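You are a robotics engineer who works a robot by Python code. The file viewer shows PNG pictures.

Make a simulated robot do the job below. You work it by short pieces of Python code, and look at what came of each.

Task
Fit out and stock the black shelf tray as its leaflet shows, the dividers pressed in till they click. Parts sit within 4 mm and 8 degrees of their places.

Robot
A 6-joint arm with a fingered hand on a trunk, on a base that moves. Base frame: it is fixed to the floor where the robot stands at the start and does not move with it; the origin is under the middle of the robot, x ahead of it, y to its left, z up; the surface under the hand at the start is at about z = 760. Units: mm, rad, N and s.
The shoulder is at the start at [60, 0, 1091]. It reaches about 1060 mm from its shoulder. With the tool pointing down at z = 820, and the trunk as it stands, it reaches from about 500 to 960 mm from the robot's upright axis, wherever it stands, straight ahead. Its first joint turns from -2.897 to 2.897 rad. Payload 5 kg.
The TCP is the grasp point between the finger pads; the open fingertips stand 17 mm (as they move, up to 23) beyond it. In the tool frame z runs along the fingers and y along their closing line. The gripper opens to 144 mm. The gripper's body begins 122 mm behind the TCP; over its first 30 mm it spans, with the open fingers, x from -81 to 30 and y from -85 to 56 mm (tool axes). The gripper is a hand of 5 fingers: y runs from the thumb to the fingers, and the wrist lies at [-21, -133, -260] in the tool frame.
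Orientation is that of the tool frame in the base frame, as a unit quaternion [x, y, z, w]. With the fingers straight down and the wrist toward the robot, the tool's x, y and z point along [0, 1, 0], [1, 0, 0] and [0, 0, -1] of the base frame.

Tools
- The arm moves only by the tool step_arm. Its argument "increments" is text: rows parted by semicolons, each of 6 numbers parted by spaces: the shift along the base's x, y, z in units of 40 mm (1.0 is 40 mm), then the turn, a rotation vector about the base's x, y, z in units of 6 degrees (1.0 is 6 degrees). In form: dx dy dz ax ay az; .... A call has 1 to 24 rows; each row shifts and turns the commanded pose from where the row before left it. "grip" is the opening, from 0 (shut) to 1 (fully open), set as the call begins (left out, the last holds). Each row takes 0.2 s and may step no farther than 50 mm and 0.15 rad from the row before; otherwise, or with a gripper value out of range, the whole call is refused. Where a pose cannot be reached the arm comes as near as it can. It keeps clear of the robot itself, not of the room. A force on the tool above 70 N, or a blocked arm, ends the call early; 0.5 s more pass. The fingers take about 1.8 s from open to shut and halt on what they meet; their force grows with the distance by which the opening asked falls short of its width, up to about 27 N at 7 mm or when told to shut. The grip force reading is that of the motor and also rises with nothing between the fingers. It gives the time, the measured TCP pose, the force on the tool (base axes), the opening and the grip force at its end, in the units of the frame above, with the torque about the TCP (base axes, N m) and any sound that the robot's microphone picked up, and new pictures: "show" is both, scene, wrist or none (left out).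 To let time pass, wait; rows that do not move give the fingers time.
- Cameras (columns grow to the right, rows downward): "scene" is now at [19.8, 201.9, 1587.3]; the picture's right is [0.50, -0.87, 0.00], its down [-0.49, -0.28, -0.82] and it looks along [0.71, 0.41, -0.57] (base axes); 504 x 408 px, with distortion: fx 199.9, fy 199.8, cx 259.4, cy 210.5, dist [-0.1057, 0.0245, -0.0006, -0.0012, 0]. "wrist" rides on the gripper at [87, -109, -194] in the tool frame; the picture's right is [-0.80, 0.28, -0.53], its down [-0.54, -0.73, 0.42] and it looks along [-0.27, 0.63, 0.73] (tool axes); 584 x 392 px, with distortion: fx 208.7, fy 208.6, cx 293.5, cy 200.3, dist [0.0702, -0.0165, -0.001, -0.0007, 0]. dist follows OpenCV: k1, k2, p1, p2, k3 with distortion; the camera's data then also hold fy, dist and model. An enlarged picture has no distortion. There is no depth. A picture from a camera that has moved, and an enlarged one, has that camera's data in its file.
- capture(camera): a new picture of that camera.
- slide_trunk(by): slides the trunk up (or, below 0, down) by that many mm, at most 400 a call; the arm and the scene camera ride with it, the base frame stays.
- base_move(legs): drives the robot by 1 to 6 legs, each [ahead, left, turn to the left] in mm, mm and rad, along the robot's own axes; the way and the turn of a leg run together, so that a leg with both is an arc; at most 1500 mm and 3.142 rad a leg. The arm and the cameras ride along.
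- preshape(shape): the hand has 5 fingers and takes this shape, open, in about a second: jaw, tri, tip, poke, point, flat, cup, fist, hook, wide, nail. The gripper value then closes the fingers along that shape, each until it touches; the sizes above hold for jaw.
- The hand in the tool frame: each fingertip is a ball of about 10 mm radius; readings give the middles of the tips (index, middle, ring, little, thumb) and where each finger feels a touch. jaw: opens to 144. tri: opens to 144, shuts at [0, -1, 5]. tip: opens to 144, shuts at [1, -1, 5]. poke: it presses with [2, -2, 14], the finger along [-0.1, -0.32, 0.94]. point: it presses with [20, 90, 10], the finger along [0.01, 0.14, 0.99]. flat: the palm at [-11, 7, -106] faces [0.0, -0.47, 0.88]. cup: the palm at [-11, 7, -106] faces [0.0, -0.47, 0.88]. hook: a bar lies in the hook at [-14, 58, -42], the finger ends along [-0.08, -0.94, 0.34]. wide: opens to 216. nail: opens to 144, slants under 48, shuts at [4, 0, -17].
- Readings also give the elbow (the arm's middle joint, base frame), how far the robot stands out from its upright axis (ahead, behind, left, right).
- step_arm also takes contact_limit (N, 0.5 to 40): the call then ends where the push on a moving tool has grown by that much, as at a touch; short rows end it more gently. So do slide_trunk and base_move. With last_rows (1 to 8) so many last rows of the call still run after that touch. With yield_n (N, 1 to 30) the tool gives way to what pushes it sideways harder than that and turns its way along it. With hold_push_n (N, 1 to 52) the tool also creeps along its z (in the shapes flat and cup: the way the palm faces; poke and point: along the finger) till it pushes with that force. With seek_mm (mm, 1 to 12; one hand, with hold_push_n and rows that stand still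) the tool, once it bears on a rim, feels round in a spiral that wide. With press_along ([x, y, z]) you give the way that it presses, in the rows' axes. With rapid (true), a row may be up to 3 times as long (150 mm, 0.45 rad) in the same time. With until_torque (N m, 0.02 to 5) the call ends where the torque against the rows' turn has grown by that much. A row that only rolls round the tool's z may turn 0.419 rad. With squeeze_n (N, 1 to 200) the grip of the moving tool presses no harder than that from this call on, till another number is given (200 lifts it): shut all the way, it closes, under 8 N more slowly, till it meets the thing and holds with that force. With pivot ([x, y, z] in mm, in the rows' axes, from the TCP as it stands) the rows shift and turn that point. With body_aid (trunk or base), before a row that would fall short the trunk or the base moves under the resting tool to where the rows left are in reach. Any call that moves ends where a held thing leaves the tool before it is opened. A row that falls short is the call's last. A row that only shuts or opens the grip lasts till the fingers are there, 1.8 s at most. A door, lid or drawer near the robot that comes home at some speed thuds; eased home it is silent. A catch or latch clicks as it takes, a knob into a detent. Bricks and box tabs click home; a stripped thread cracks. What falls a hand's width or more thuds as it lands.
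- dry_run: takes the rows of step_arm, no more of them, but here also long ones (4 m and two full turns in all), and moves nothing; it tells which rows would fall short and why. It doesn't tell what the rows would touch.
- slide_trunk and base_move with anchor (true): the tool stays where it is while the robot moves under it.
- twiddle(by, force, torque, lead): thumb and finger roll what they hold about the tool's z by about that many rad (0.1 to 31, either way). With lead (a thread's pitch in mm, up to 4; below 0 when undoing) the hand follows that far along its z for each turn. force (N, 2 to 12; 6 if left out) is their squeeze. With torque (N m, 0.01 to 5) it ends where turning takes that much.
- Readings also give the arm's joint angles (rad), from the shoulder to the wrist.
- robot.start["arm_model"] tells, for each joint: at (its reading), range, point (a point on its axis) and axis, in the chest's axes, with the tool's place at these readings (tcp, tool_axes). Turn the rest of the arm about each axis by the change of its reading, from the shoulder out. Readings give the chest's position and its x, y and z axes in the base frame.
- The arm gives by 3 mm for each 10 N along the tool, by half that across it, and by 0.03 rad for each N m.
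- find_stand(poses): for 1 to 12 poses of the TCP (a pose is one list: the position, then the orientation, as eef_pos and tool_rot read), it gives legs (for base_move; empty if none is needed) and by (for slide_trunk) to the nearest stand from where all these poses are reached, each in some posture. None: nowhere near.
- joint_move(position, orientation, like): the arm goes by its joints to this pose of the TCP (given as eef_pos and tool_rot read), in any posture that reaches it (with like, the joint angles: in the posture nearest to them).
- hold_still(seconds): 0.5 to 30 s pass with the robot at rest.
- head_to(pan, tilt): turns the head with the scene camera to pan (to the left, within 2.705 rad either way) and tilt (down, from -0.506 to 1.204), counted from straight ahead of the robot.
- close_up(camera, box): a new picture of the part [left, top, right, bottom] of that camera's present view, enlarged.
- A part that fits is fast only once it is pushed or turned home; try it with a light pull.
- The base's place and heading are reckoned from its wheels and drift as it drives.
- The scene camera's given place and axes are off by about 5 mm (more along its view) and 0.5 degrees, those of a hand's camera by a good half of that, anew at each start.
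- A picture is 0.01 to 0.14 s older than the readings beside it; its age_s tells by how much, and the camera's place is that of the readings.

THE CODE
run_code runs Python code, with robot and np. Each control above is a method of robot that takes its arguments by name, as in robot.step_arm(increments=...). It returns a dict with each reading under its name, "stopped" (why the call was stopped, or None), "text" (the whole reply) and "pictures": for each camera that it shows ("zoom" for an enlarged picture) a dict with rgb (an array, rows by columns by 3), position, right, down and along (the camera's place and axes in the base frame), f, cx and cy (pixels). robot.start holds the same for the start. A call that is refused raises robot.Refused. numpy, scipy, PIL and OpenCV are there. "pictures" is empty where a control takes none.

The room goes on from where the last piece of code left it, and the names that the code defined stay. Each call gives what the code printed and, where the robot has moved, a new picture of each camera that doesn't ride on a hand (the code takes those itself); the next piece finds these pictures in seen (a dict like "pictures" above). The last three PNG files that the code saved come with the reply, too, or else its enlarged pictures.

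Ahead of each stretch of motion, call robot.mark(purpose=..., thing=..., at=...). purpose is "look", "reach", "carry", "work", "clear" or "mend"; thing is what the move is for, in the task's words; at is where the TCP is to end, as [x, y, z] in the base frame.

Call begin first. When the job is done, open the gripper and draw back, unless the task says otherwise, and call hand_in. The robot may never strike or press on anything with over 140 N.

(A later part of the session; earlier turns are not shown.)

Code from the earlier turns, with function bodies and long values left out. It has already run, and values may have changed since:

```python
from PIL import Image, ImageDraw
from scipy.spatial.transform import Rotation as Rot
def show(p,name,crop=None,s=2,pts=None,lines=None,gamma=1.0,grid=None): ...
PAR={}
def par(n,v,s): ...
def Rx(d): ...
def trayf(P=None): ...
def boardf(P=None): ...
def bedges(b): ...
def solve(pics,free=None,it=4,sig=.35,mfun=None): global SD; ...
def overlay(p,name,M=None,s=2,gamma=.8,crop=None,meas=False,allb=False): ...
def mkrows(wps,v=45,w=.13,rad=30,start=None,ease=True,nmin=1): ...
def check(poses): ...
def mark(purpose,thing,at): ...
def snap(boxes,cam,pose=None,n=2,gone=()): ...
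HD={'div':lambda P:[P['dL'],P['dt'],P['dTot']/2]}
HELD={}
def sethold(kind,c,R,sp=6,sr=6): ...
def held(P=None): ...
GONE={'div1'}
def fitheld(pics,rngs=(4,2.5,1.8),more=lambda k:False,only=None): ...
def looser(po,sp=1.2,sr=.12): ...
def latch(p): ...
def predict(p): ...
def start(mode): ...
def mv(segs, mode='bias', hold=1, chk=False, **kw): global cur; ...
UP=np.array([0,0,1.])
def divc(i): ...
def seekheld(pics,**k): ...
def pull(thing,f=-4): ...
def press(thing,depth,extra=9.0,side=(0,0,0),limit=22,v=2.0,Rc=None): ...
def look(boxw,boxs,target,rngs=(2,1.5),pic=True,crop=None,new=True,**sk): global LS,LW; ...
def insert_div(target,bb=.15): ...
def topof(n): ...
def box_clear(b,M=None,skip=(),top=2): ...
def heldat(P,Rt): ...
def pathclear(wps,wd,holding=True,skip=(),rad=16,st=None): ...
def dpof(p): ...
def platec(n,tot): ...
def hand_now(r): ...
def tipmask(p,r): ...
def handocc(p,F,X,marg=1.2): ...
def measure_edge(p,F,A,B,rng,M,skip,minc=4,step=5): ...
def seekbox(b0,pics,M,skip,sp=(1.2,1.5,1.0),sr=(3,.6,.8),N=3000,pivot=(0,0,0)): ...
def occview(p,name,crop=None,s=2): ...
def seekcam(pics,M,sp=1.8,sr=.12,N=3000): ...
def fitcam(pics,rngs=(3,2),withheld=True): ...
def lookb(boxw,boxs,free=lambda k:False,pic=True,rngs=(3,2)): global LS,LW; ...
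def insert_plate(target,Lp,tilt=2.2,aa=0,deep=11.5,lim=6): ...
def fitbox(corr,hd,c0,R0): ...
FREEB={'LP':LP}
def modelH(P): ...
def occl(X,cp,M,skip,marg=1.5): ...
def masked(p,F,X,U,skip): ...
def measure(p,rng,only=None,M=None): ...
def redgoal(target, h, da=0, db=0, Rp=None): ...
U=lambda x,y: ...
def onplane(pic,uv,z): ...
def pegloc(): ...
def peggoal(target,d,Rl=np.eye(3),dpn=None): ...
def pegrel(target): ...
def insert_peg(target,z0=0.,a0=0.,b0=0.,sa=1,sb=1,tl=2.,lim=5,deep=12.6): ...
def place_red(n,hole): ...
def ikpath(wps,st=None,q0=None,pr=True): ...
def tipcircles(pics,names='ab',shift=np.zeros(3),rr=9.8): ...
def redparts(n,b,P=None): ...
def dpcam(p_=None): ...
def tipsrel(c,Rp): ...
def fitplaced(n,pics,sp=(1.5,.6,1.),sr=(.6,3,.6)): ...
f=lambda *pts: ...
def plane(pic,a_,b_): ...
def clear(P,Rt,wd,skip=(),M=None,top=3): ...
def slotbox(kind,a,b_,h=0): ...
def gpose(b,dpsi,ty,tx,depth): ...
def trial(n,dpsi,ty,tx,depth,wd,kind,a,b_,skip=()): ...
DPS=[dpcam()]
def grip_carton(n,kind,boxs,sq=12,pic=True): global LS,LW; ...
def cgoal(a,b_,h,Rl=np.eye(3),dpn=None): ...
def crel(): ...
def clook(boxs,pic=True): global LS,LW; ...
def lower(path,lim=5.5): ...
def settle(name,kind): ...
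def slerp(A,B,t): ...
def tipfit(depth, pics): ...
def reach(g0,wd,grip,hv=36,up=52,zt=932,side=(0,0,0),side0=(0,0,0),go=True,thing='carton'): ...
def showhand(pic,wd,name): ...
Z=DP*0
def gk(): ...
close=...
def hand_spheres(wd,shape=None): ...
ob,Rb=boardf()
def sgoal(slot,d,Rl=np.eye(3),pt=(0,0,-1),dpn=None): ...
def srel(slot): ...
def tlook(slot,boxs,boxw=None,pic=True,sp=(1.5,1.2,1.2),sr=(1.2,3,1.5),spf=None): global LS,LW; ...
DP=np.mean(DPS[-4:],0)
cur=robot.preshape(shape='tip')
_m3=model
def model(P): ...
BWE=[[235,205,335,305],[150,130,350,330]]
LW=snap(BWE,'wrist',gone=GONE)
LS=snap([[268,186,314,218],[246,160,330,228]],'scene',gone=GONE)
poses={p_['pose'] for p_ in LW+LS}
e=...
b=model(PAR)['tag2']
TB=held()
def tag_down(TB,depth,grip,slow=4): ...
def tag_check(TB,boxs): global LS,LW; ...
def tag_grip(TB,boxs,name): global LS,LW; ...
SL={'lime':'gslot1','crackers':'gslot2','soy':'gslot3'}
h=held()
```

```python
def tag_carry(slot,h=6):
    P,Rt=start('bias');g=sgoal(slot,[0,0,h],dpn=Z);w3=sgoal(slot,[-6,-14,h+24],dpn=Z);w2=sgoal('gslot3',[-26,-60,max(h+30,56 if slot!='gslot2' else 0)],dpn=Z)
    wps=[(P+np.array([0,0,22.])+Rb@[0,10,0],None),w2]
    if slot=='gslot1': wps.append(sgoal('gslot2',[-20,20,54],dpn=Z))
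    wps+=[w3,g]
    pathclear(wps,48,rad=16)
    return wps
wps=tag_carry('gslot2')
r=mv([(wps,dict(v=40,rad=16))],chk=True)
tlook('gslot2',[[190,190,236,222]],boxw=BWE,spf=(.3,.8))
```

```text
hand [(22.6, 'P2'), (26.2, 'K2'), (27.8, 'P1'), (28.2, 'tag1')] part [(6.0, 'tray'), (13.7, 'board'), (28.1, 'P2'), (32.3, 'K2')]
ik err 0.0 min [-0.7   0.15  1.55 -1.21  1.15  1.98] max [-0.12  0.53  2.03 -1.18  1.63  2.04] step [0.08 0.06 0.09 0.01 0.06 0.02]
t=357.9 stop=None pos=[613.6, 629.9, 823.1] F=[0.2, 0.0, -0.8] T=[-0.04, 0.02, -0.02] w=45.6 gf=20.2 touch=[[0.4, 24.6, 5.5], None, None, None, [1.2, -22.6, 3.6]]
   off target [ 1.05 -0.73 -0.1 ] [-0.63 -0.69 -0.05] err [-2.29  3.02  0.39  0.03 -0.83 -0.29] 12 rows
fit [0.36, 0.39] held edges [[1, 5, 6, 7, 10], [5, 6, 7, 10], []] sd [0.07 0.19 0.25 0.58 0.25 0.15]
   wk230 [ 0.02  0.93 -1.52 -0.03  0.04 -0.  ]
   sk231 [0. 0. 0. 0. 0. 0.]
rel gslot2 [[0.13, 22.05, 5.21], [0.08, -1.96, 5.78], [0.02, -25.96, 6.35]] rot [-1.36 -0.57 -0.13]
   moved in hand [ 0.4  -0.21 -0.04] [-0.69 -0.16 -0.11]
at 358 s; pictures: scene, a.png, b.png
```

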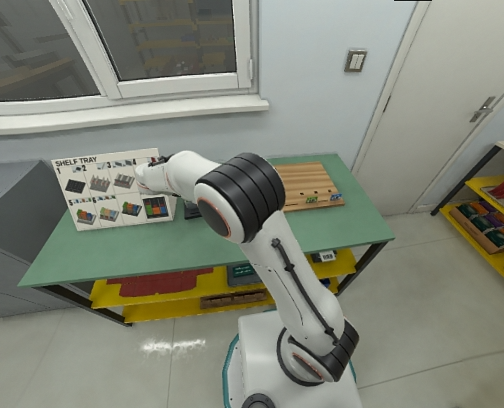

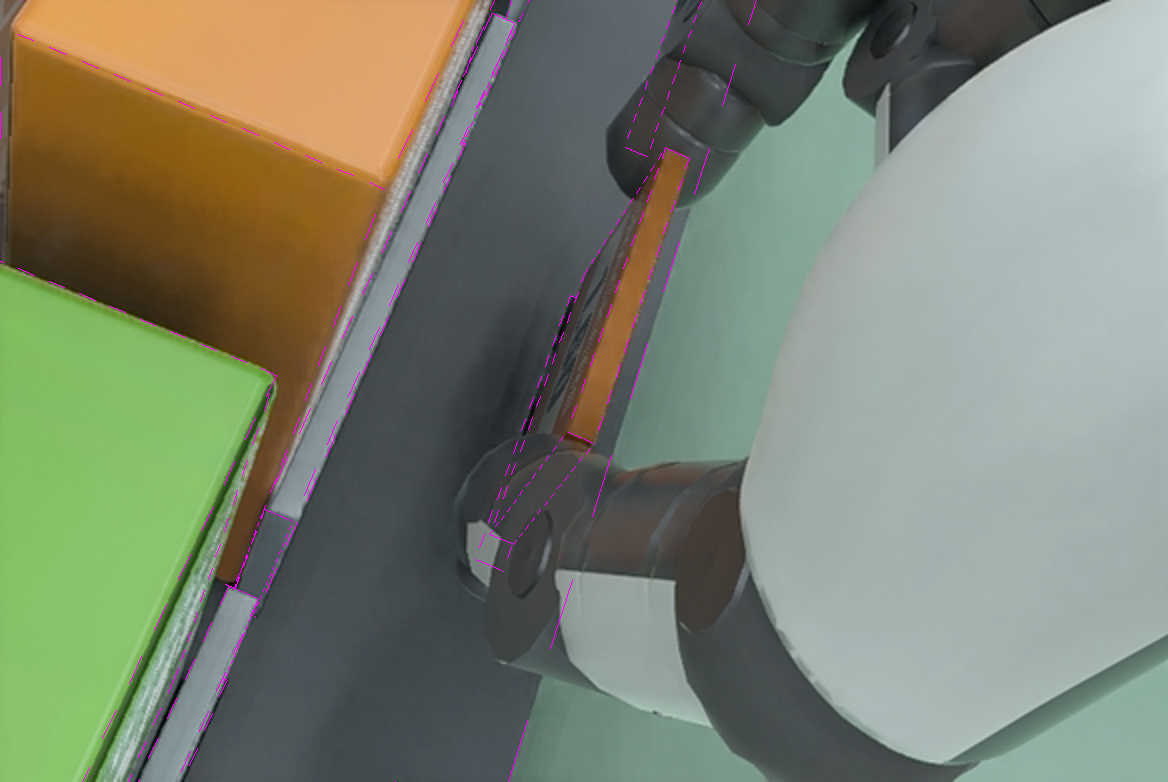

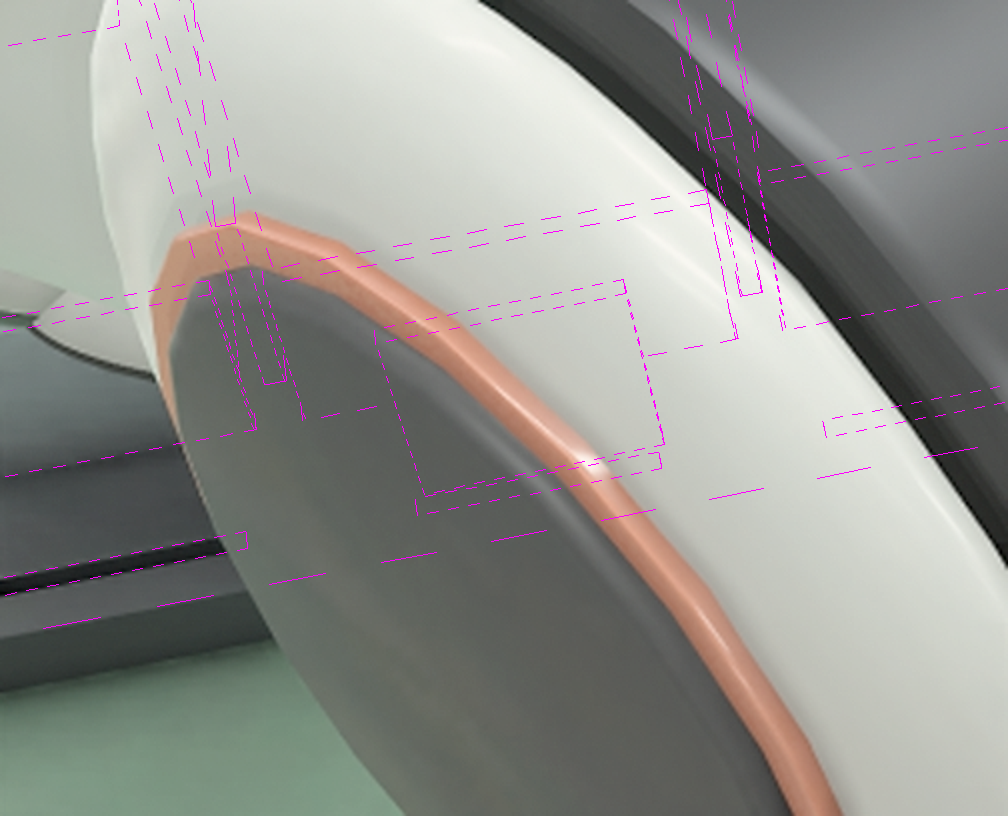

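```python
def tag_mouth(slot,tl=3.,z=1.6):
    t=sgoal(slot,[0,22.9,z],Rx(-tl),pt=(0,1,-1))
    return mv([([t],dict(v=2.4,w=.02,ease=False))],mode='meas')
def tlook2(slot,pic=True):
    # camera fit + stored in-hand pose; only the tag's top edges may nudge it
    global LW,LS
    LW=snap(BWE,'wrist',gone=GONE);LS=[];looser(LW[0]['pose'])
    for p in LW: tipmask(p,cur)
    fitcam(LW);predict(LW[0]);print('predicted',end=' ');srel(slot);h=held();sethold('g',h[0],h[1],.25,.3)
    po=LW[0]['pose']
    for rng in(2,1.5):
        M=modelH(PAR)
        for p in LW:
            measure(p,rng,M=M);p['meas']=[m for m in p['meas'] if not(m[0]==slot or (m[0]=='held' and m[1] not in(1,3,5,7)))]
        e=solve(LW,free=lambda k:(k[0]=='H' and len(k)==2) or (k.startswith('p_') and k[2:-2]==po),mfun=modelH,it=3)
    print(e,[[m[1] for m in p['meas'] if m[0]=='held'] for p in LW]);latch(LW[0]);srel(slot);DPS.append(dpcam())
    if pic: overlay(LW[0],'a',M=modelH(PAR),gamma=.6,crop=[200,50,400,320],s=4);show(LW[0],'b',gamma=.5,crop=[200,50,400,320],s=4)
print(bedges(held())[0]-held()[0],bedges(held())[1]-held()[0])
r=tag_mouth('gslot2');tlook2('gslot2')
```

```text
[[  7.9  -23.29 -21.54]
 [  7.09 -22.49  22.64]
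 [-10.68  20.98 -22.68]
 [-11.5   21.77  21.5 ]
 [  7.9  -23.29 -21.54]
 [  7.09 -22.49  22.64]
 [ 11.5  -21.77 -21.5 ]
 [ 10.68 -20.98  22.68]
 [  7.9  -23.29 -21.54]
 [-10.68  20.98 -22.68]
 [ 11.5  -21.77 -21.5 ]
 [ -7.09  22.49 -22.64]] [[ 11.5  -21.77 -21.5 ]
 [ 10.68 -20.98  22.68]
 [ -7.09  22.49 -22.64]
 [ -7.9   23.29  21.54]
 [-10.68  20.98 -22.68]
 [-11.5   21.77  21.5 ]
 [ -7.09  22.49 -22.64]
 [ -7.9   23.29  21.54]
 [  7.09 -22.49  22.64]
 [-11.5   21.77  21.5 ]
 [ 10.68 -20.98  22.68]
 [ -7.9   23.29  21.54]]
t=358.8 stop=None pos=[613.0, 630.9, 819.0] F=[-0.3, -0.1, -0.3] T=[-0.01, -0.03, 0.0] w=45.6 gf=20.4 touch=[[1.3, 24.5, 4.8], None, None, None, [0.5, -23.4, 4.2]]
   off target [-0.1  -1.07 -1.14] [-0.01 -0.01 -0.14] err [-2.39  1.96 -0.75  0.02 -0.85 -0.4 ] 3 rows
predicted rel gslot2 [[0.22, 22.25, 1.74], [0.17, -1.73, 3.04], [0.11, -25.7, 4.34]] rot [-3.1   0.13 -0.15]
Traceback (most recent call last):
  File "code185", line 15, in tlook2
    e=solve(LW,free=lambda k:(k[0]=='H' and len(k)==2) or (k.startswith('p_') and k[2:-2]==po),mfun=modelH,it=3)
  File "code16", line 135, in solve
    r=rs(PAR);x0=ex(PAR)
  File "code16", line 130, in rs
    return np.concatenate([eres(p,M,cal,E) for p in pics])
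                           ~~~~^^^^^^^^^^^
  File "code16", line 123, in eres
    return p['f']*np.sum(N[p['mi']]*p['mr'],1)
                         ~^^^^^^^^^
IndexError: index 18 is out of bounds for axis 0 with size 18
at 359 s; pictures: scene, 1186_zoom.png, 1187_zoom.png, 1188_zoom.png
```

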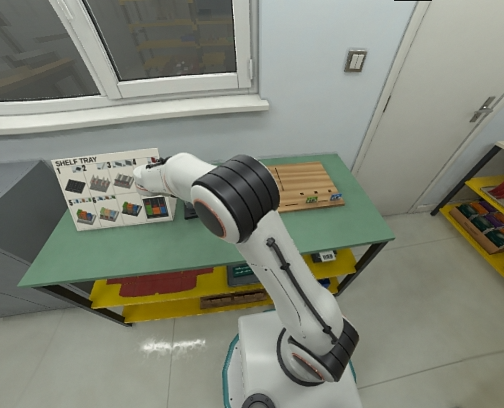

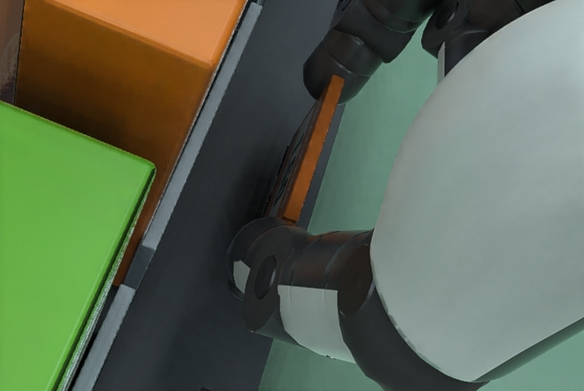

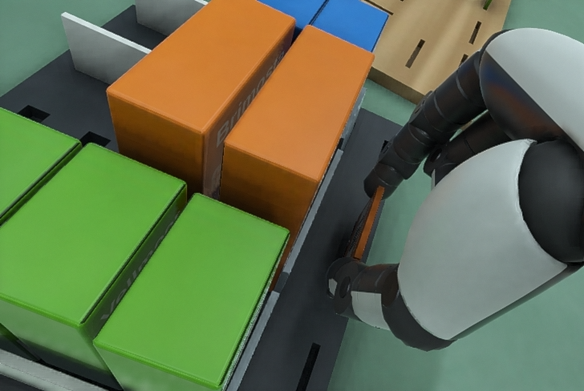

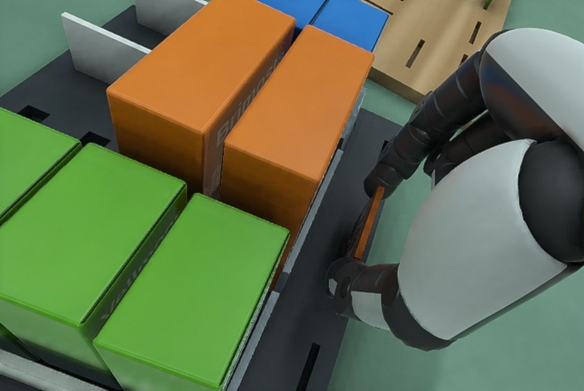

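```python
CART={'S1','S2','L1','L2','L3','K1','K2'}
def tlook2(slot,pic=True,new=True):
    global LW,LS
    if new:
        LW=snap(BWE+[[205,170,305,240]],'wrist',gone=GONE);LS=[];looser(LW[0]['pose'])
        for p in LW: tipmask(p,cur)
    fitcam(LW);predict(LW[0]);print('all  ',end=' ');srel(slot);po=LW[0]['pose']
    for rng in(1.8,1.5):
        predict(LW[0]);M=modelH(PAR)
        for p in LW: measure(p,rng,M=M,only=lambda n:n!='held' and n not in CART and n!=slot)
        e=solve(LW,free=lambda k:k.startswith('p_') and k[2:-2]==po,it=3)
    predict(LW[0]);print('fixed',end=' ');srel(slot);print(e,sorted({m[0] for p in LW for m in p['meas']}));latch(LW[0]);DPS.append(dpcam())
    if pic: overlay(LW[0],'a',M=modelH(PAR),gamma=.6,crop=[230,50,400,280],s=4);show(LW[0],'b',gamma=.5,crop=[230,50,400,280],s=4)
tlook2('gslot2')
```

```text
Traceback (most recent call last):
  File "code174", line 4, in model
    M=_m2(P);ob,Rb=boardf(P);M['spare']=(ob+Rb@[P['spa'],P['spb'],0],Rb,np.array([P['spw'],P['spl'],0.]),'hole');return M
  File "code82", line 5, in model
    M=model1(P);M.update(FREEB);return M
  File "code37", line 22, in model
    M=model0(P);o,R=boardf(P)
  File "code16", line 43, in model
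    M[n]=(np.array([P[n+'x'],P[n+'y'],o[2]+P[k+'H']/2]),Rz(P[n+'t']),np.array([P[k+'d'],P[k+'w'],P[k+'H']/2]),'box')
                    ~^^^^^^^
KeyError: 'K1x'
at 359 s; pictures: 1193_zoom.png, 1194_zoom.png, 1195_zoom.png
```

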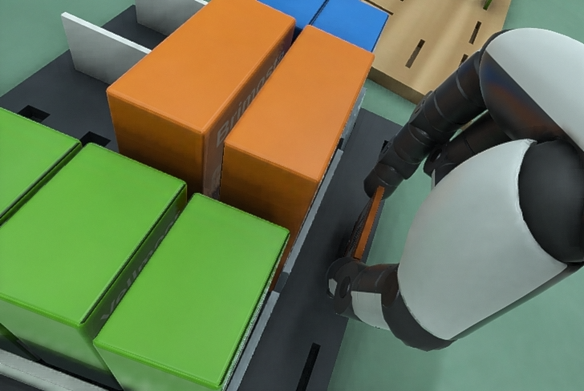

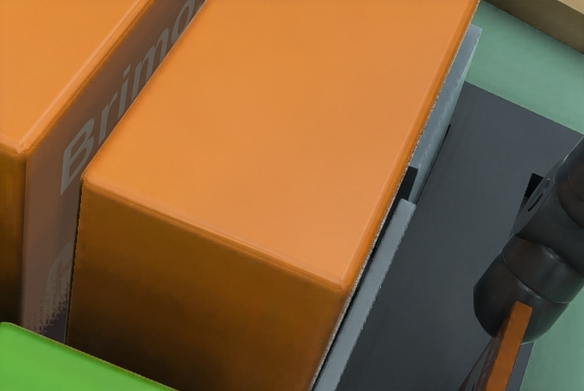

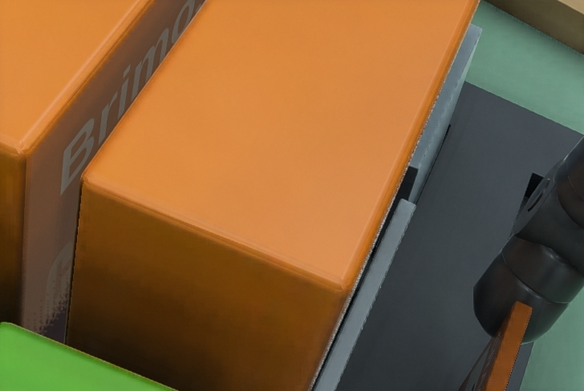

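```python
import inspect
INTRAY=set(CART)
CART=['lime1','lime2','lime3','soy1','soy2','cr1','cr2']
print([ (n, n+'x' in PAR) for n in CART]); print(GONE); print(FREEB.keys() if hasattr(FREEB,'keys') else FREEB)
M=model(PAR);print(list(M))
def tlook2(slot,pic=True,new=True):
    global LW,LS
    if new:
        LW=snap(BWE+[[205,170,305,240]],'wrist',gone=GONE);LS=[];looser(LW[0]['pose'])
        for p in LW: tipmask(p,cur)
    fitcam(LW);predict(LW[0]);print('all  ',end=' ');srel(slot);po=LW[0]['pose']
    for rng in(1.8,1.5):
        predict(LW[0]);M=modelH(PAR)
        for p in LW: measure(p,rng,M=M,only=lambda n:n!='held' and n not in INTRAY and n!=slot)
        e=solve(LW,free=lambda k:k.startswith('p_') and k[2:-2]==po,it=3)
    predict(LW[0]);print('fixed',end=' ');srel(slot);print(e,sorted({m[0] for p in LW for m in p['meas']}));latch(LW[0]);DPS.append(dpcam())
    if pic: overlay(LW[0],'a',M=modelH(PAR),gamma=.6);show(LW[0],'b',gamma=.5)
tlook2('gslot2')
print(cur['eef_pos'],cur['force'] if 'force' in cur else cur.keys())
```

```text
[('lime1', True), ('lime2', True), ('lime3', True), ('soy1', True), ('soy2', True), ('cr1', True), ('cr2', True)]
{'soy1', 'plS2', 'red1', 'lime1', 'lime3', 'tag2', 'LP', 'div2', 'div4', 'red2', 'lime2', 'div1', 'div3', 'cr1', 'red3', 'cr2', 'plS', 'plL', 'soy2'}
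dict_keys(['P3', 'S1', 'S2', 'L1', 'L2', 'L3', 'K1', 'K2'])
['tray', 'slot1', 'slot2', 'slot3', 'slot4', 'pslot1', 'gslot1', 'hole11', 'hole12', 'hole13', 'hole14', 'pslot2', 'gslot2', 'hole21', 'hole22', 'hole23', 'hole24', 'pslot3', 'gslot3', 'hole31', 'hole32', 'hole33', 'hole34', 'board', 'div1', 'div2', 'div3', 'div4', 'plL', 'plS', 'plS2', 'red1', 'red2', 'red3', 'tag1', 'tag2', 'tag3', 'lime1', 'lime2', 'lime3', 'soy1', 'soy2', 'cr1', 'cr2', 'D2', 'D1', 'D3', 'D4', 'R1', 'R1foot', 'R1rib', 'R2', 'R2foot', 'R2rib', 'R3', 'R3foot', 'R3rib', 'P2', 'P1', 'P3', 'S1', 'S2', 'L1', 'L2', 'L3', 'K1', 'K2', 'spare', 'bh0', 'bh1', 'bh2', 'bd0', 'bd1', 'bd2', 'bd3', 'bs2']
all   rel gslot2 [[0.22, 22.09, 1.81], [0.17, -1.88, 3.13], [0.13, -25.86, 4.44]] rot [-3.15  0.13 -0.11]
fixed rel gslot2 [[0.24, 22.27, 1.85], [0.19, -1.7, 3.22], [0.13, -25.68, 4.58]] rot [-3.25  0.17 -0.13]
[0.43, 0.21, 0.3] ['D1', 'D3', 'D4', 'P1', 'P2', 'P3', 'board', 'bs2', 'gslot1', 'gslot3', 'hole23', 'hole24', 'tray']
[613.0, 630.9, 819.0] [-0.3, -0.1, -0.3]
at 359 s; pictures: a.png, b.png
```

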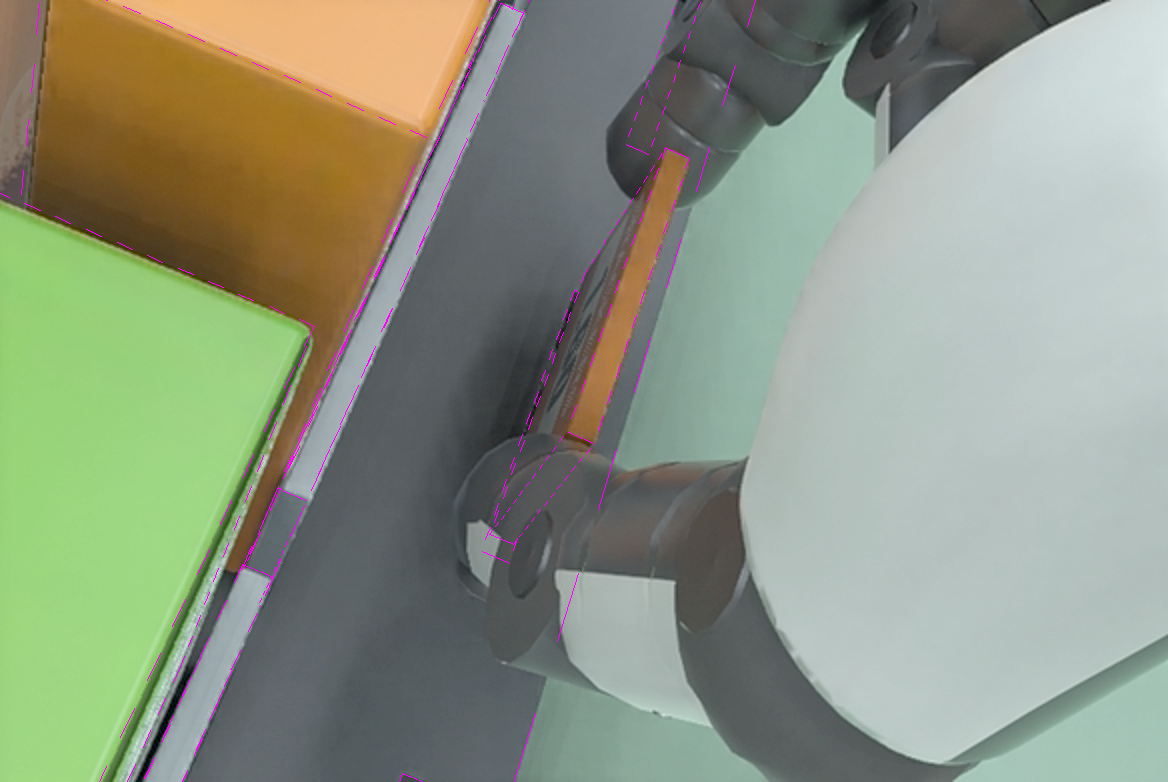

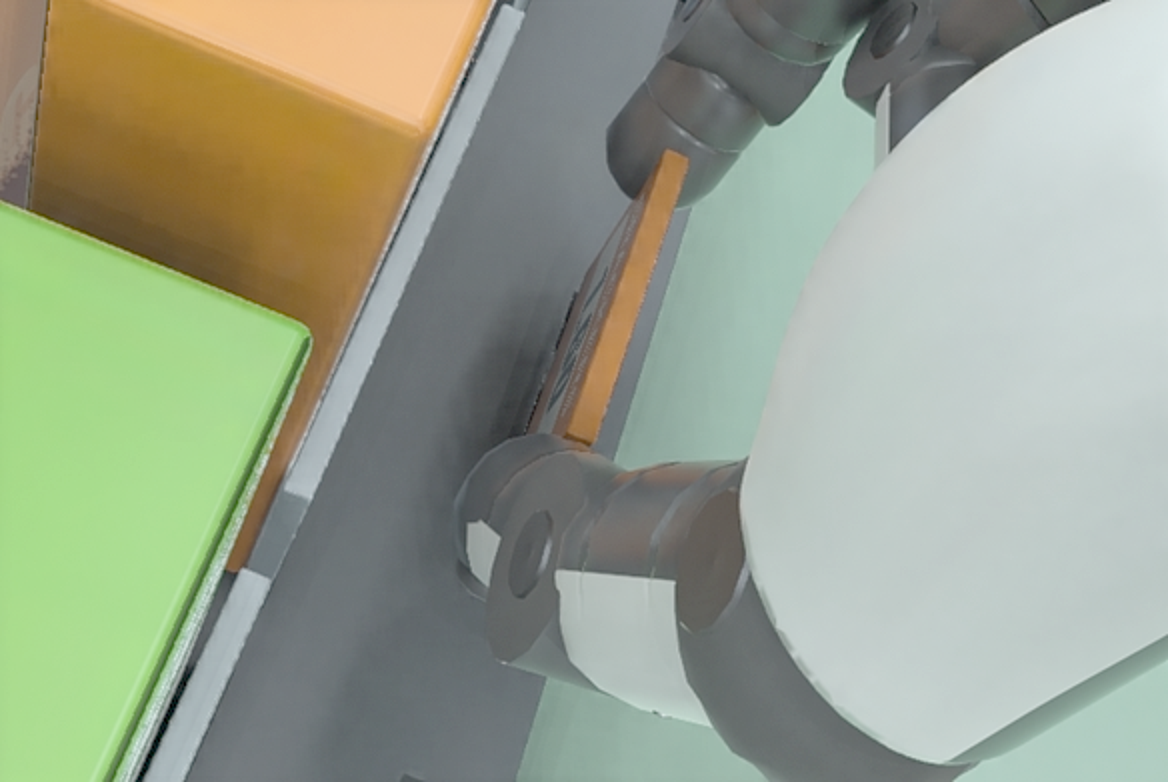

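```python
def tag_insert(slot,tl=3.,aa=0.,deep=11.3,lim=5):
    t1=sgoal(slot,[aa,22.9,-1.7],Rx(-tl),pt=(0,1,-1))
    t2=sgoal(slot,[aa,24.3,-2.4],Rx(-tl*.9),pt=(0,1,-1))
    t3=sgoal(slot,[aa,.3,-5]);t4=sgoal(slot,[aa,.1,-deep])
    return mv([([t1],dict(v=1.6,ease=False)),([t2,t3],dict(v=1.8,w=.02,rad=0,ease=False)),([t4],dict(v=2.3,ease=False))],mode='meas',contact_limit=lim)
mark('carry','crackers price tag into the middle front slot',sgoal('gslot2',[0,0,-10])[0])
r=tag_insert('gslot2');print(r['text'][:900])
tlook2('gslot2')
```

```text
t=361.2 stop=None pos=[612.3, 630.4, 805.7] F=[1.1, -1.4, 0.1] T=[-0.01, -0.04, 0.0] w=45.6 gf=19.8 touch=[[1.4, 24.8, 5.0], None, None, None, [0.9, -23.4, 3.7]]
   off target [-0.63  0.14  1.19] [-0.09 -0.15  0.06] err [-3.02  2.09  0.44 -0.08 -0.98 -0.38] 11 rows
time_s: 361.2
eef_pos: [612.3, 630.4, 805.7]
tool_rot: [0.97, 0.198, 0.14, -0.015]
force: [1.1, -1.4, 0.1]
ft_torque: [-0.01, -0.04, 0.0]
gripper_width: 45.6
grip_force: 19.8
shape: tip
fingertips: [[0.9, 31.4, 5.2], [-12.0, -2.3, -82.6], [-35.3, -7.0, -93.0], [-51.5, -7.2, -100.0], [0.4, -30.8, 3.5]]
touch: [[1.4, 24.8, 5.0], -, -, -, [0.9, -23.4, 3.7]]
joint angles: [-0.696, 0.536, 0.0, 1.576, -1.185, 1.567, 2.079]
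elbow: [266.1, 412.5, 1224.0]
joints allow a turn about the tool's z of: [1.745, -1.745]
trunk travel left (down, up): [-350.0, 240.0]
robot x, y, heading: [91.7, 215.3, 0.291]
stands out: [646.0, 319.0, 443.0, 319.0]
chest position: [90.6, 217.0, 939.8]
chest axes: [[0.9584, 0.2855, -0.001], [-0.2855, 0.9584, -0.0013], [0.0006, 0.0015, 1.0]]
head pan, tilt: [-0.15, 0.85]
all   rel gslot2 [[-1.16, 23.97, -11.0], [-1.02, -0.04, -11.0], [-0.89, -24.05, -11.01]] rot [ 0.01 -0.26  0.32]
fixed rel gslot2 [[-1.15, 24.2, -10.76], [-1.02, 0.19, -10.74], [-0.9, -23.83, -10.72]] rot [-0.05 -0.14  0.3 ]
[0.57, 0.2, 0.25] ['D1', 'D3', 'P1', 'P2', 'P3', 'board', 'bs2', 'gslot1', 'gslot3', 'hole24', 'tray']
at 361 s; pictures: scene, a.png, b.png
```

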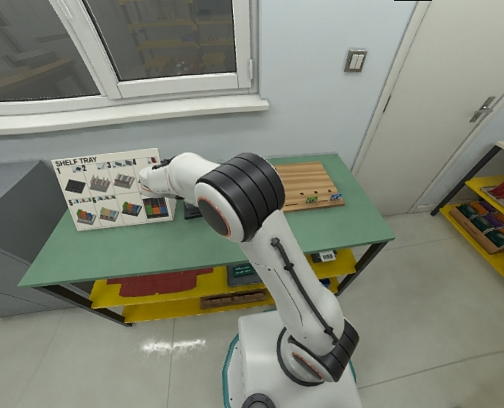

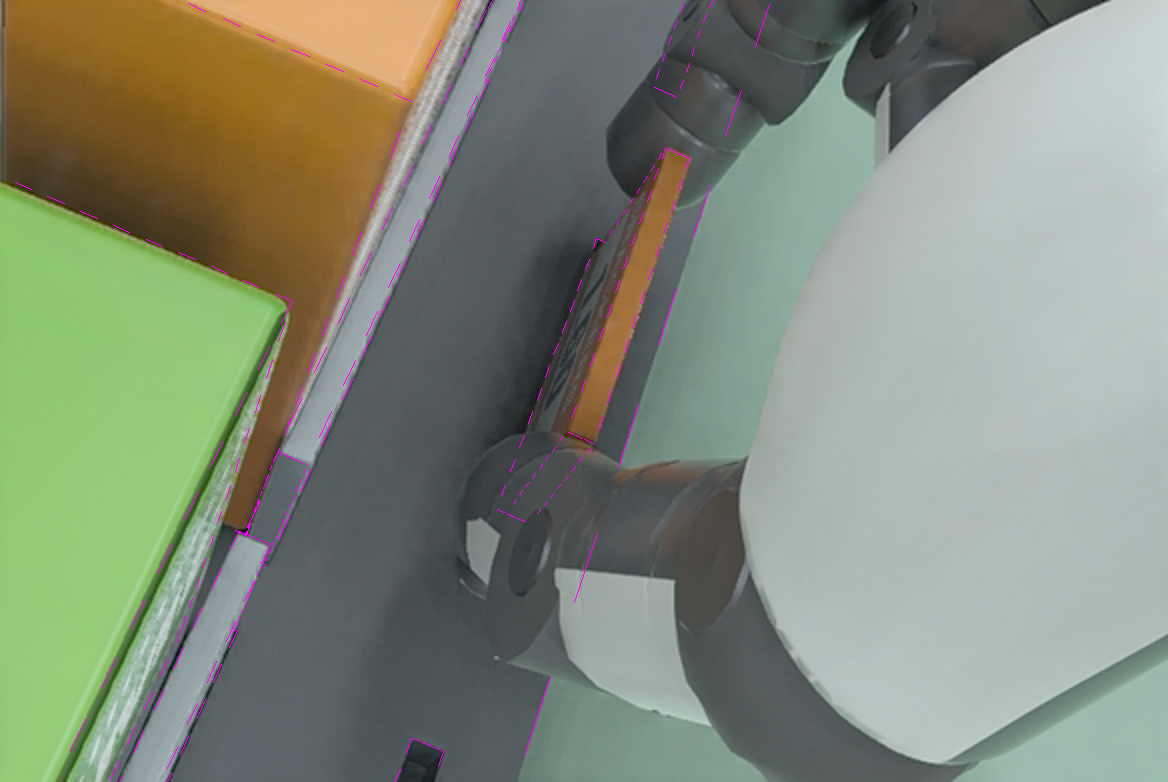

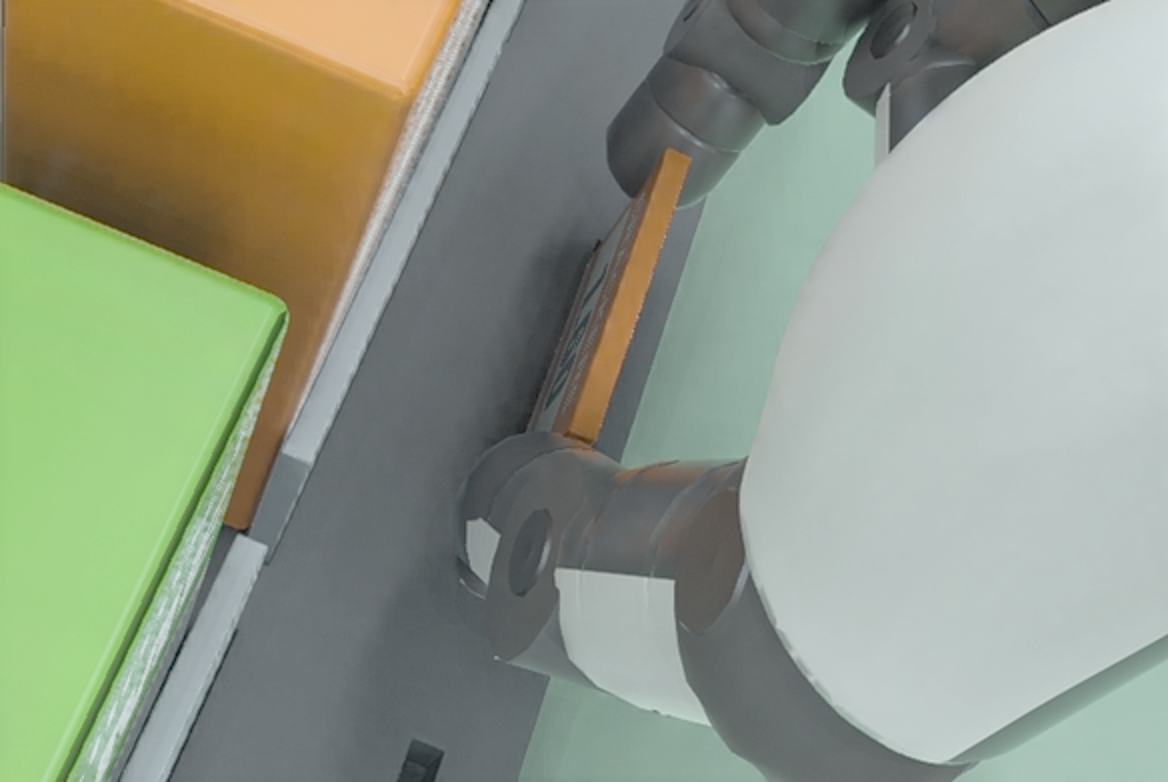

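```python
mark('work','press the crackers price tag home',sgoal('gslot2',[-.3,0,-12])[0])
t=sgoal('gslot2',[-.4,0,-12.8])
r=mv([([t],dict(v=1.1,ease=False))],mode='meas',contact_limit=3)
tlook2('gslot2',pic=False);Image.new('RGB',(8,8)).save('z.png')
print(PAR['tT'],PAR['gH'],HD['g'](PAR))
```

```text
t=362.3 stop=stopped in row 3: the force on the tool changed by as much as was asked; the commanded pose now lies on the row's line, as far along as the tool got pos=[612.6, 630.4, 805.6] F=[0.3, -0.5, 0.8] T=[-0.01, 0.01, -0.02] w=45.6 gf=20.1 touch=[[0.6, 25.2, 5.2], None, None, None, [1.3, -23.4, 3.6]] stopped in row 3=the force on the tool changed by as much as was asked; the commanded pose now lies on the row's line, as far along as the tool got
   off target [-0.45 -0.1   1.95] [ 0.08 -0.15  0.67] err [-2.99  3.11  0.04  0.26 -0.53 -0.34] 3 rows
all   rel gslot2 [[-0.98, 23.82, -11.13], [-0.75, -0.19, -11.11], [-0.52, -24.19, -11.09]] rot [-0.04 -0.24  0.55]
fixed rel gslot2 [[-0.97, 24.07, -10.88], [-0.75, 0.06, -10.84], [-0.53, -23.95, -10.8]] rot [-0.1  -0.12  0.53]
[0.54, 0.2, 0.28] ['D1', 'D3', 'P1', 'P2', 'P3', 'board', 'bs2', 'gslot1', 'gslot3', 'hole24', 'tray']
15.593640412636285 34.205163420810536 (np.float64(1.9514554518324712), np.float64(24.01084774137666), 22.1)
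at 362 s; pictures: scene, z.png
```

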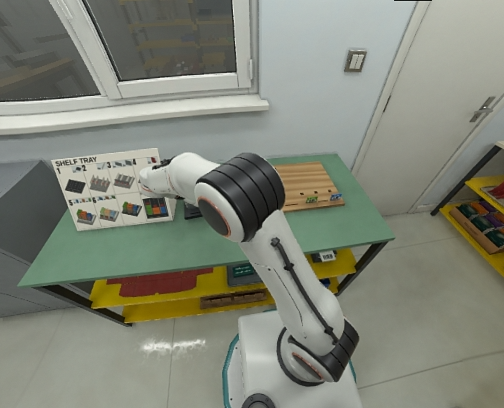

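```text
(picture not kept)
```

```python
print(FREEB['P3'])
M=model(PAR);print(M['tag1'],M['tag3'],DP,DPS[-8:])
```

```text
(array([679.55, 569.21, 792.59]), array([[ 0.92, -0.39,  0.05],
       [ 0.39,  0.92,  0.02],
       [-0.06,  0.  ,  1.  ]]), array([ 2.  , 27.98, 19.6 ]), 'plate')
(array([719.58, 212.21, 788.06]), array([[ 0.96, -0.29,  0.  ],
       [ 0.29,  0.96,  0.  ],
       [ 0.  ,  0.  ,  1.  ]]), array([ 1.95, 24.01, 17.1 ]), 'plate') (array([753.21, 100.46, 788.06]), array([[ 0.96, -0.29,  0.  ],
       [ 0.29,  0.96,  0.  ],
       [ 0.  ,  0.  ,  1.  ]]), array([ 1.95, 24.01, 17.1 ]), 'plate') [ 1.73  0.45 -4.54] [array([ 1.3 , -0.21, -4.46]), array([ 1.65, -0.59, -4.67]), array([ 2.79,  0.65, -4.35]), array([ 2.14,  0.24, -4.93]), array([ 1.04,  1.35, -4.92]), array([ 1.61,  2.02, -3.44]), array([ 1.12,  1.67, -4.  ]), array([ 1.12,  1.7 , -4.  ])]
at 362 s; pictures: none, as the robot has not moved
```

```python
s=model(PAR)['gslot2'];h=held()
FREEB['T2']=(s[0]+s[1]@[0,0,(44.2-10.8)/2],s[1].copy(),np.array([1.95,24,(44.2-10.8)/2]),'plate')
print('T2' in model(PAR))
ob,Rb=boardf();o,R=trayf()
def tagbox(n):
    b=model(PAR)[n];return (b[0]-5*UP,b[1],np.array(HD['g'](PAR),float),'box')
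TB=tagbox('tag1');g0=gpose(TB,-90,16,-1.3,7.3);print(g0[0],TB)
DP=np.array([1.8,.8,-4.3])
def reach_tag(g0,wd,grip,hv=30,go=False,thing=''):
    P,Rt=start('bias');hov=g0[0]-DP+hv*UP
    w1=P+36*UP+R@[-3,0,0];w2=P+52*UP+R@[-22,-45,0];w3=hov+26*UP+Rb@[-6,40,0]
    wps=[(w1,None),(w2,None),(w3,g0[1]),(hov,g0[1])]
    pathclear([(w+DP,r_) for w,r_ in wps],wd,holding=False,rad=18,st=[P+DP,Rt])
    if not go:
        rows,poses=mkrows(wps,start=[P,Rt],v=44,w=.14,rad=18);print(len(rows));check(poses);return
    mark('reach',thing,g0[0]-DP)
    return mv([(wps,dict(v=44,w=.14,rad=18))],chk=True,**({} if grip is None else dict(grip=grip)))
reach_tag(g0,55,None)
```

```text
True
[718.51 210.96 802.69] (array([719.58, 212.21, 783.06]), array([[ 0.96, -0.29,  0.  ],
       [ 0.29,  0.96,  0.  ],
       [ 0.  ,  0.  ,  1.  ]]), array([ 1.95, 24.01, 22.1 ]), 'box')
hand [(3.2, 'T2'), (15.5, 'tag1'), (20.9, 'tray'), (21.3, 'P2')] part []
12
ik err 0.0 min [-0.7   0.1   1.56 -1.2   0.98  1.87] max [ 0.1   0.5   2.04 -1.17  1.61  2.03] step [0.1  0.1  0.1  0.01 0.08 0.03]
at 362 s; pictures: none, as the robot has not moved
```

```python
mark('clear','crackers price tag',np.array(cur['eef_pos'])+36*UP)
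close(0.385)
print(cur['gripper_width'],cur['touch'])
assert cur['gripper_width']>52
r=reach_tag(g0,55,None,go=True,thing='lime price tag')
dp=lookb(BWE,[[296,180,346,214]],free=lambda k:k in('tag1a','tag1b'))
print(PAR['tag1a'],PAR['tag1b'])
```

```text
t=363.8 stop=None pos=[612.7, 631.2, 805.1] F=[0.0, 1.1, 0.7] T=[0.03, 0.01, -0.02] w=55.8 gf=0.0 mean force=[0.08, -0.01, 0.63]
Traceback (most recent call last):
  File "code193", line 3, in <module>
    print(cur['gripper_width'],cur['touch'])
                               ~~~^^^^^^^^^
KeyError: 'touch'
at 364 s; pictures: scene
```

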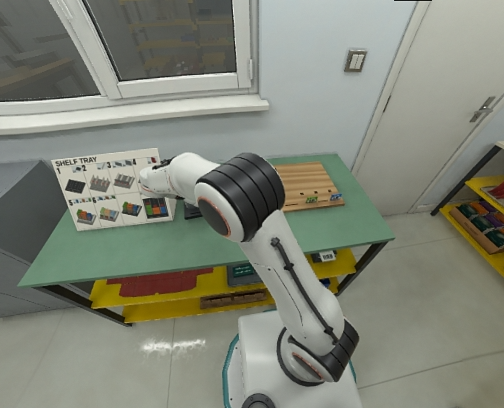

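```python
r=reach_tag(g0,55,None,go=True,thing='lime price tag')
dp=lookb(BWE,[[296,180,346,214]],free=lambda k:k in('tag1a','tag1b'))
print(PAR['tag1a'],PAR['tag1b'])
```

```text
hand [(3.2, 'T2'), (15.5, 'tag1'), (20.9, 'tray'), (21.3, 'P2')] part []
ik err 0.0 min [-0.7   0.1   1.56 -1.2   0.98  1.87] max [ 0.1   0.5   2.04 -1.17  1.61  2.03] step [0.1  0.1  0.1  0.01 0.08 0.03]
t=367.5 stop=None pos=[716.1, 210.3, 836.2] F=[0.6, -0.4, -0.2] T=[0.01, 0.04, 0.01] w=57.2 gf=0.1
   off target [-0.61  0.14 -0.79] [-0.11  0.02 -0.21] err [-3.6   3.25 -0.75  0.09 -0.54 -0.55] 13 rows
fit [0.27, 0.12] [ 0.36 -1.38 -1.63 -0.09  0.03  0.05] dp [ 0.35 -1.69 -1.45]
-135.5009570341949 -44.963869615056204
at 367 s; pictures: scene, a.png, b.png
```

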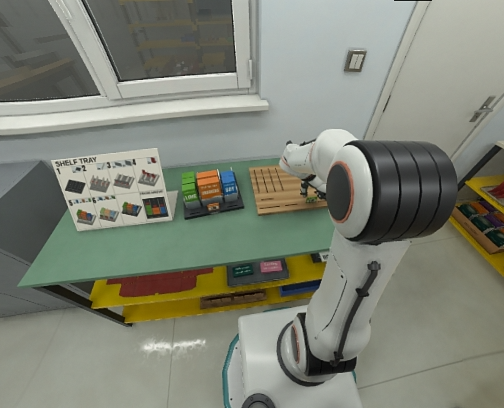

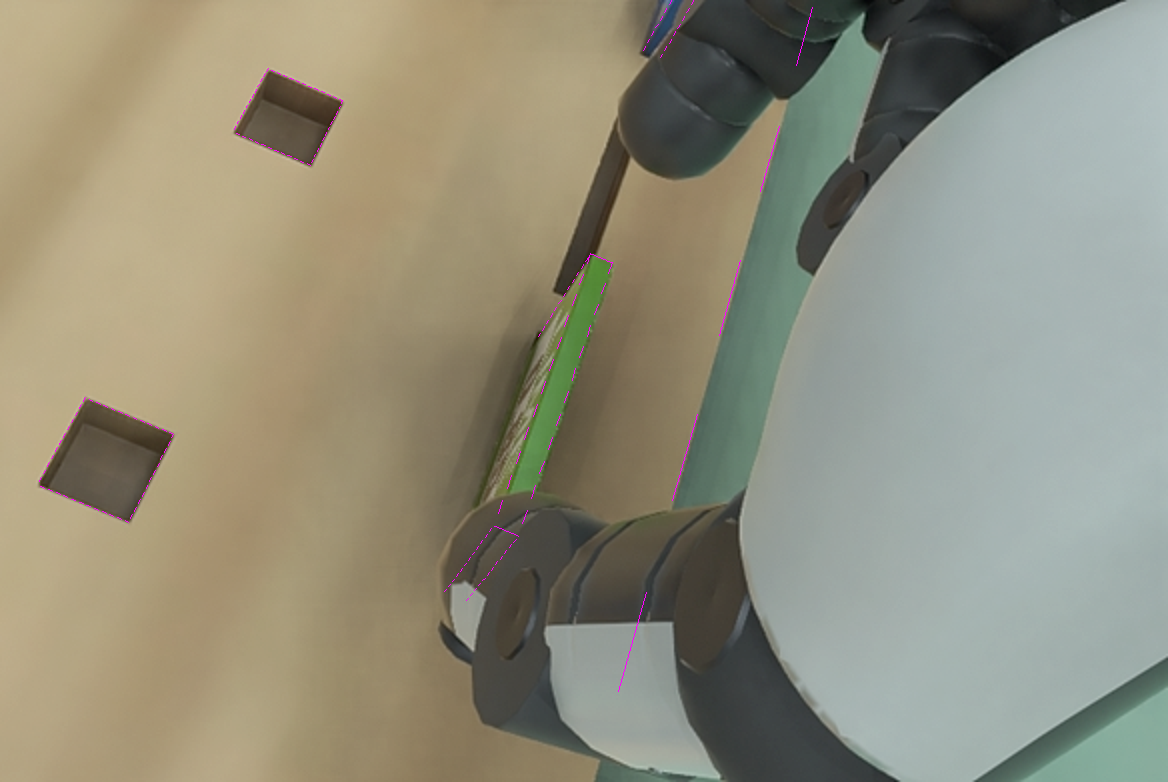

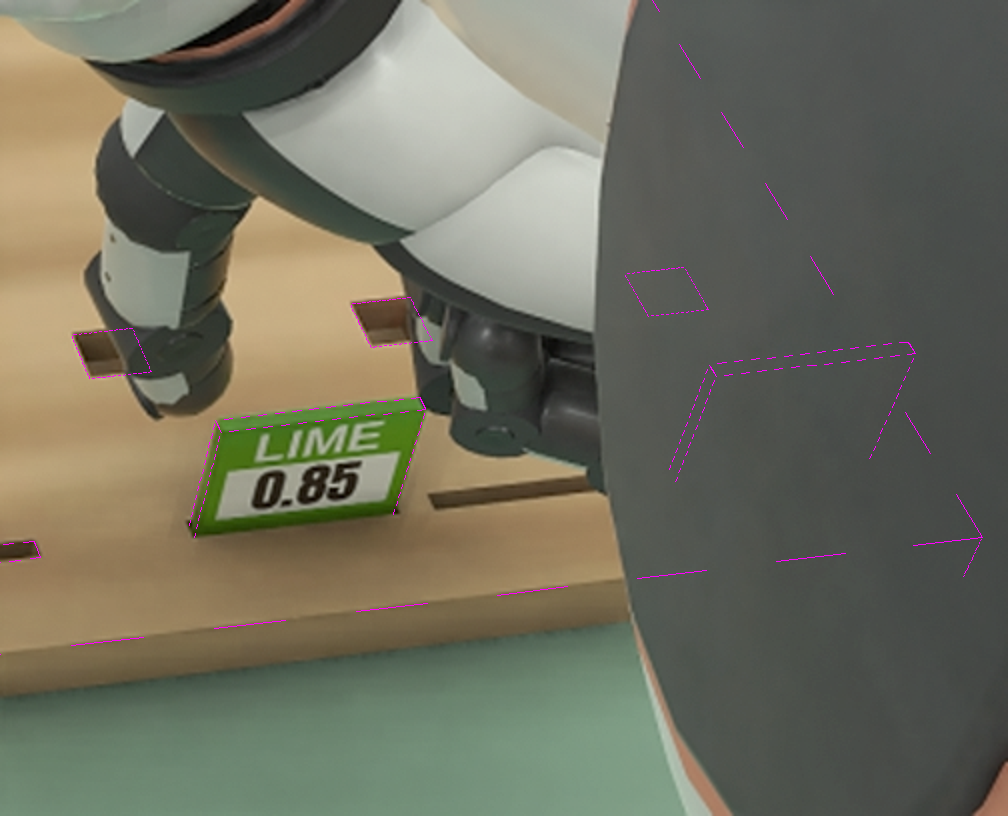

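```python
ps=snap([[172,150,262,226]],'scene',gone=GONE)
for rng in(3,2):
    measure(ps[0],rng);e=solve(ps,free=lambda k:k.startswith('p_') and k[2:-2]==ps[0]['pose'],it=2)
overlay(ps[0],'a',gamma=.7);show(ps[0],'b',gamma=.7)
TB=tagbox('tag1');print(dpcam());tipsrel(TB[0]+22.1*UP,TB[1]);print(cur['fingertips'])
```

```text
[ 1.11 -0.96 -3.78]
index [ -1.92 -40.34  23.2 ]
middle [-33.31   4.21  88.07]
thumb [-2.18 36.57 22.45]
[[0.2, 37.9, 5.2], [-12.3, -4.8, -66.9], [-35.1, -11.0, -78.7], [-51.0, -11.8, -88.2], [-0.5, -39.0, 3.9]]
at 367 s; pictures: a.png, b.png
```

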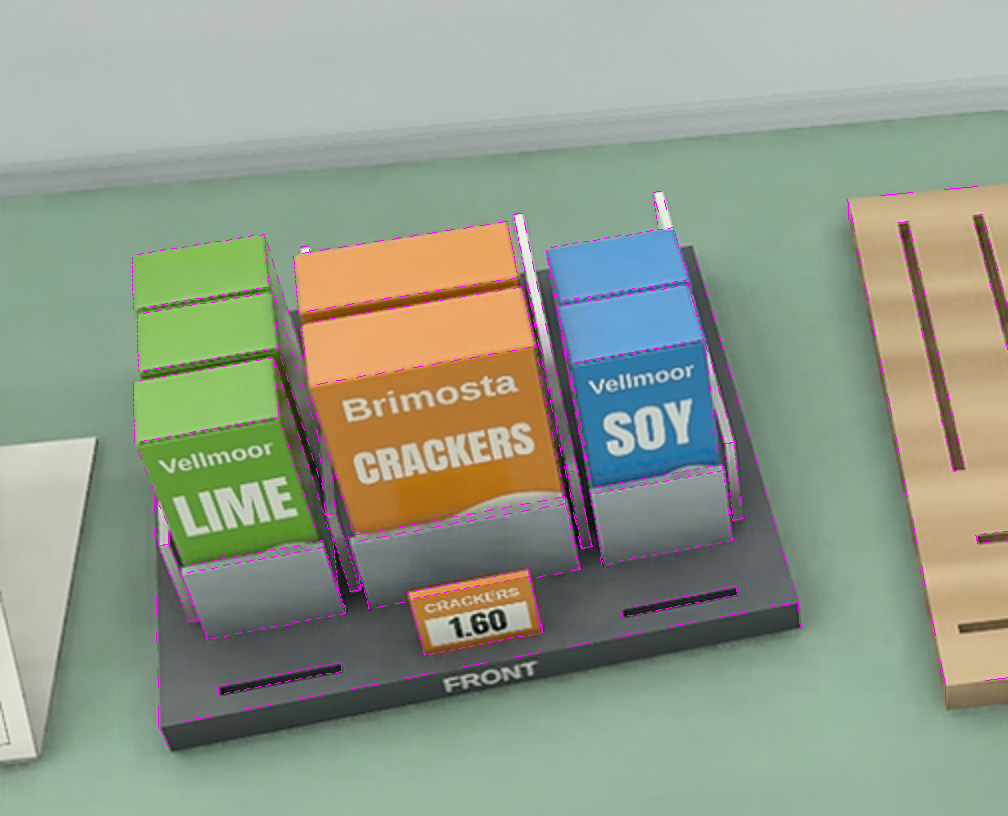

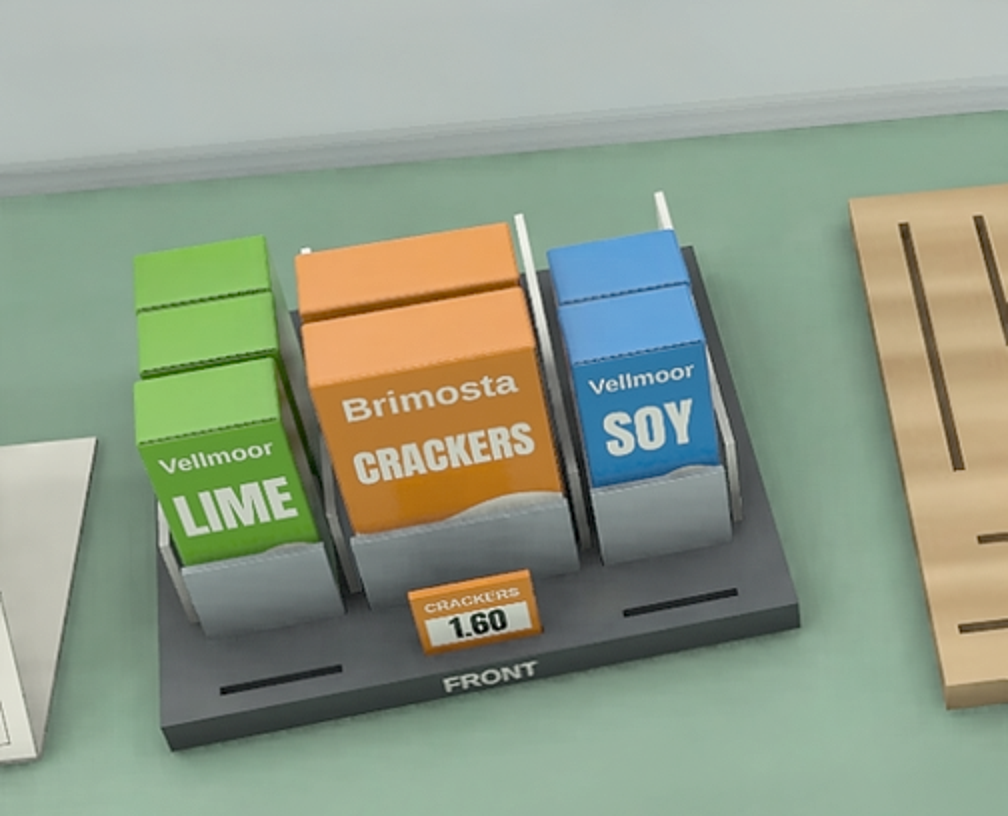

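```python
mark('reach','lime price tag',g0[0]-dpcam())
GONE.add('tag1')
r=tag_down(TB,7.3,0.385)
tag_check(TB,[[296,180,346,214]])
```

```text
t=369.5 stop=None pos=[718.9, 214.5, 807.0] F=[0.1, -0.3, 0.0] T=[0.01, -0.04, -0.01] w=57.2 gf=0.1
   off target [1.4  2.29 0.91] [-0.12  0.02 -0.1 ] err [-2.2   5.54  0.16 -0.04 -0.52 -0.65] 9 rows
fit [0.35, 0.16, 0.26] held edges [[1, 3, 5, 7, 9, 10, 11], [3, 5, 7, 10, 11], [5, 7, 8, 9, 11]] sd [0.08 0.13 0.17 0.17 0.21 0.1 ]
   wk240 [ 0.32 -2.21 -1.7  -0.08 -0.1  -0.05]
   sk241 [-0.01  0.02 -0.06  0.01  0.02  0.01]
[0.2, 37.9, 5.2] [-0.5, -39.0, 3.9]
index [  1.45 -37.24  -7.01]
middle [-30.34   7.43  57.57]
thumb [ 0.85 39.66 -8.08]
at 370 s; pictures: scene, a.png, b.png
```

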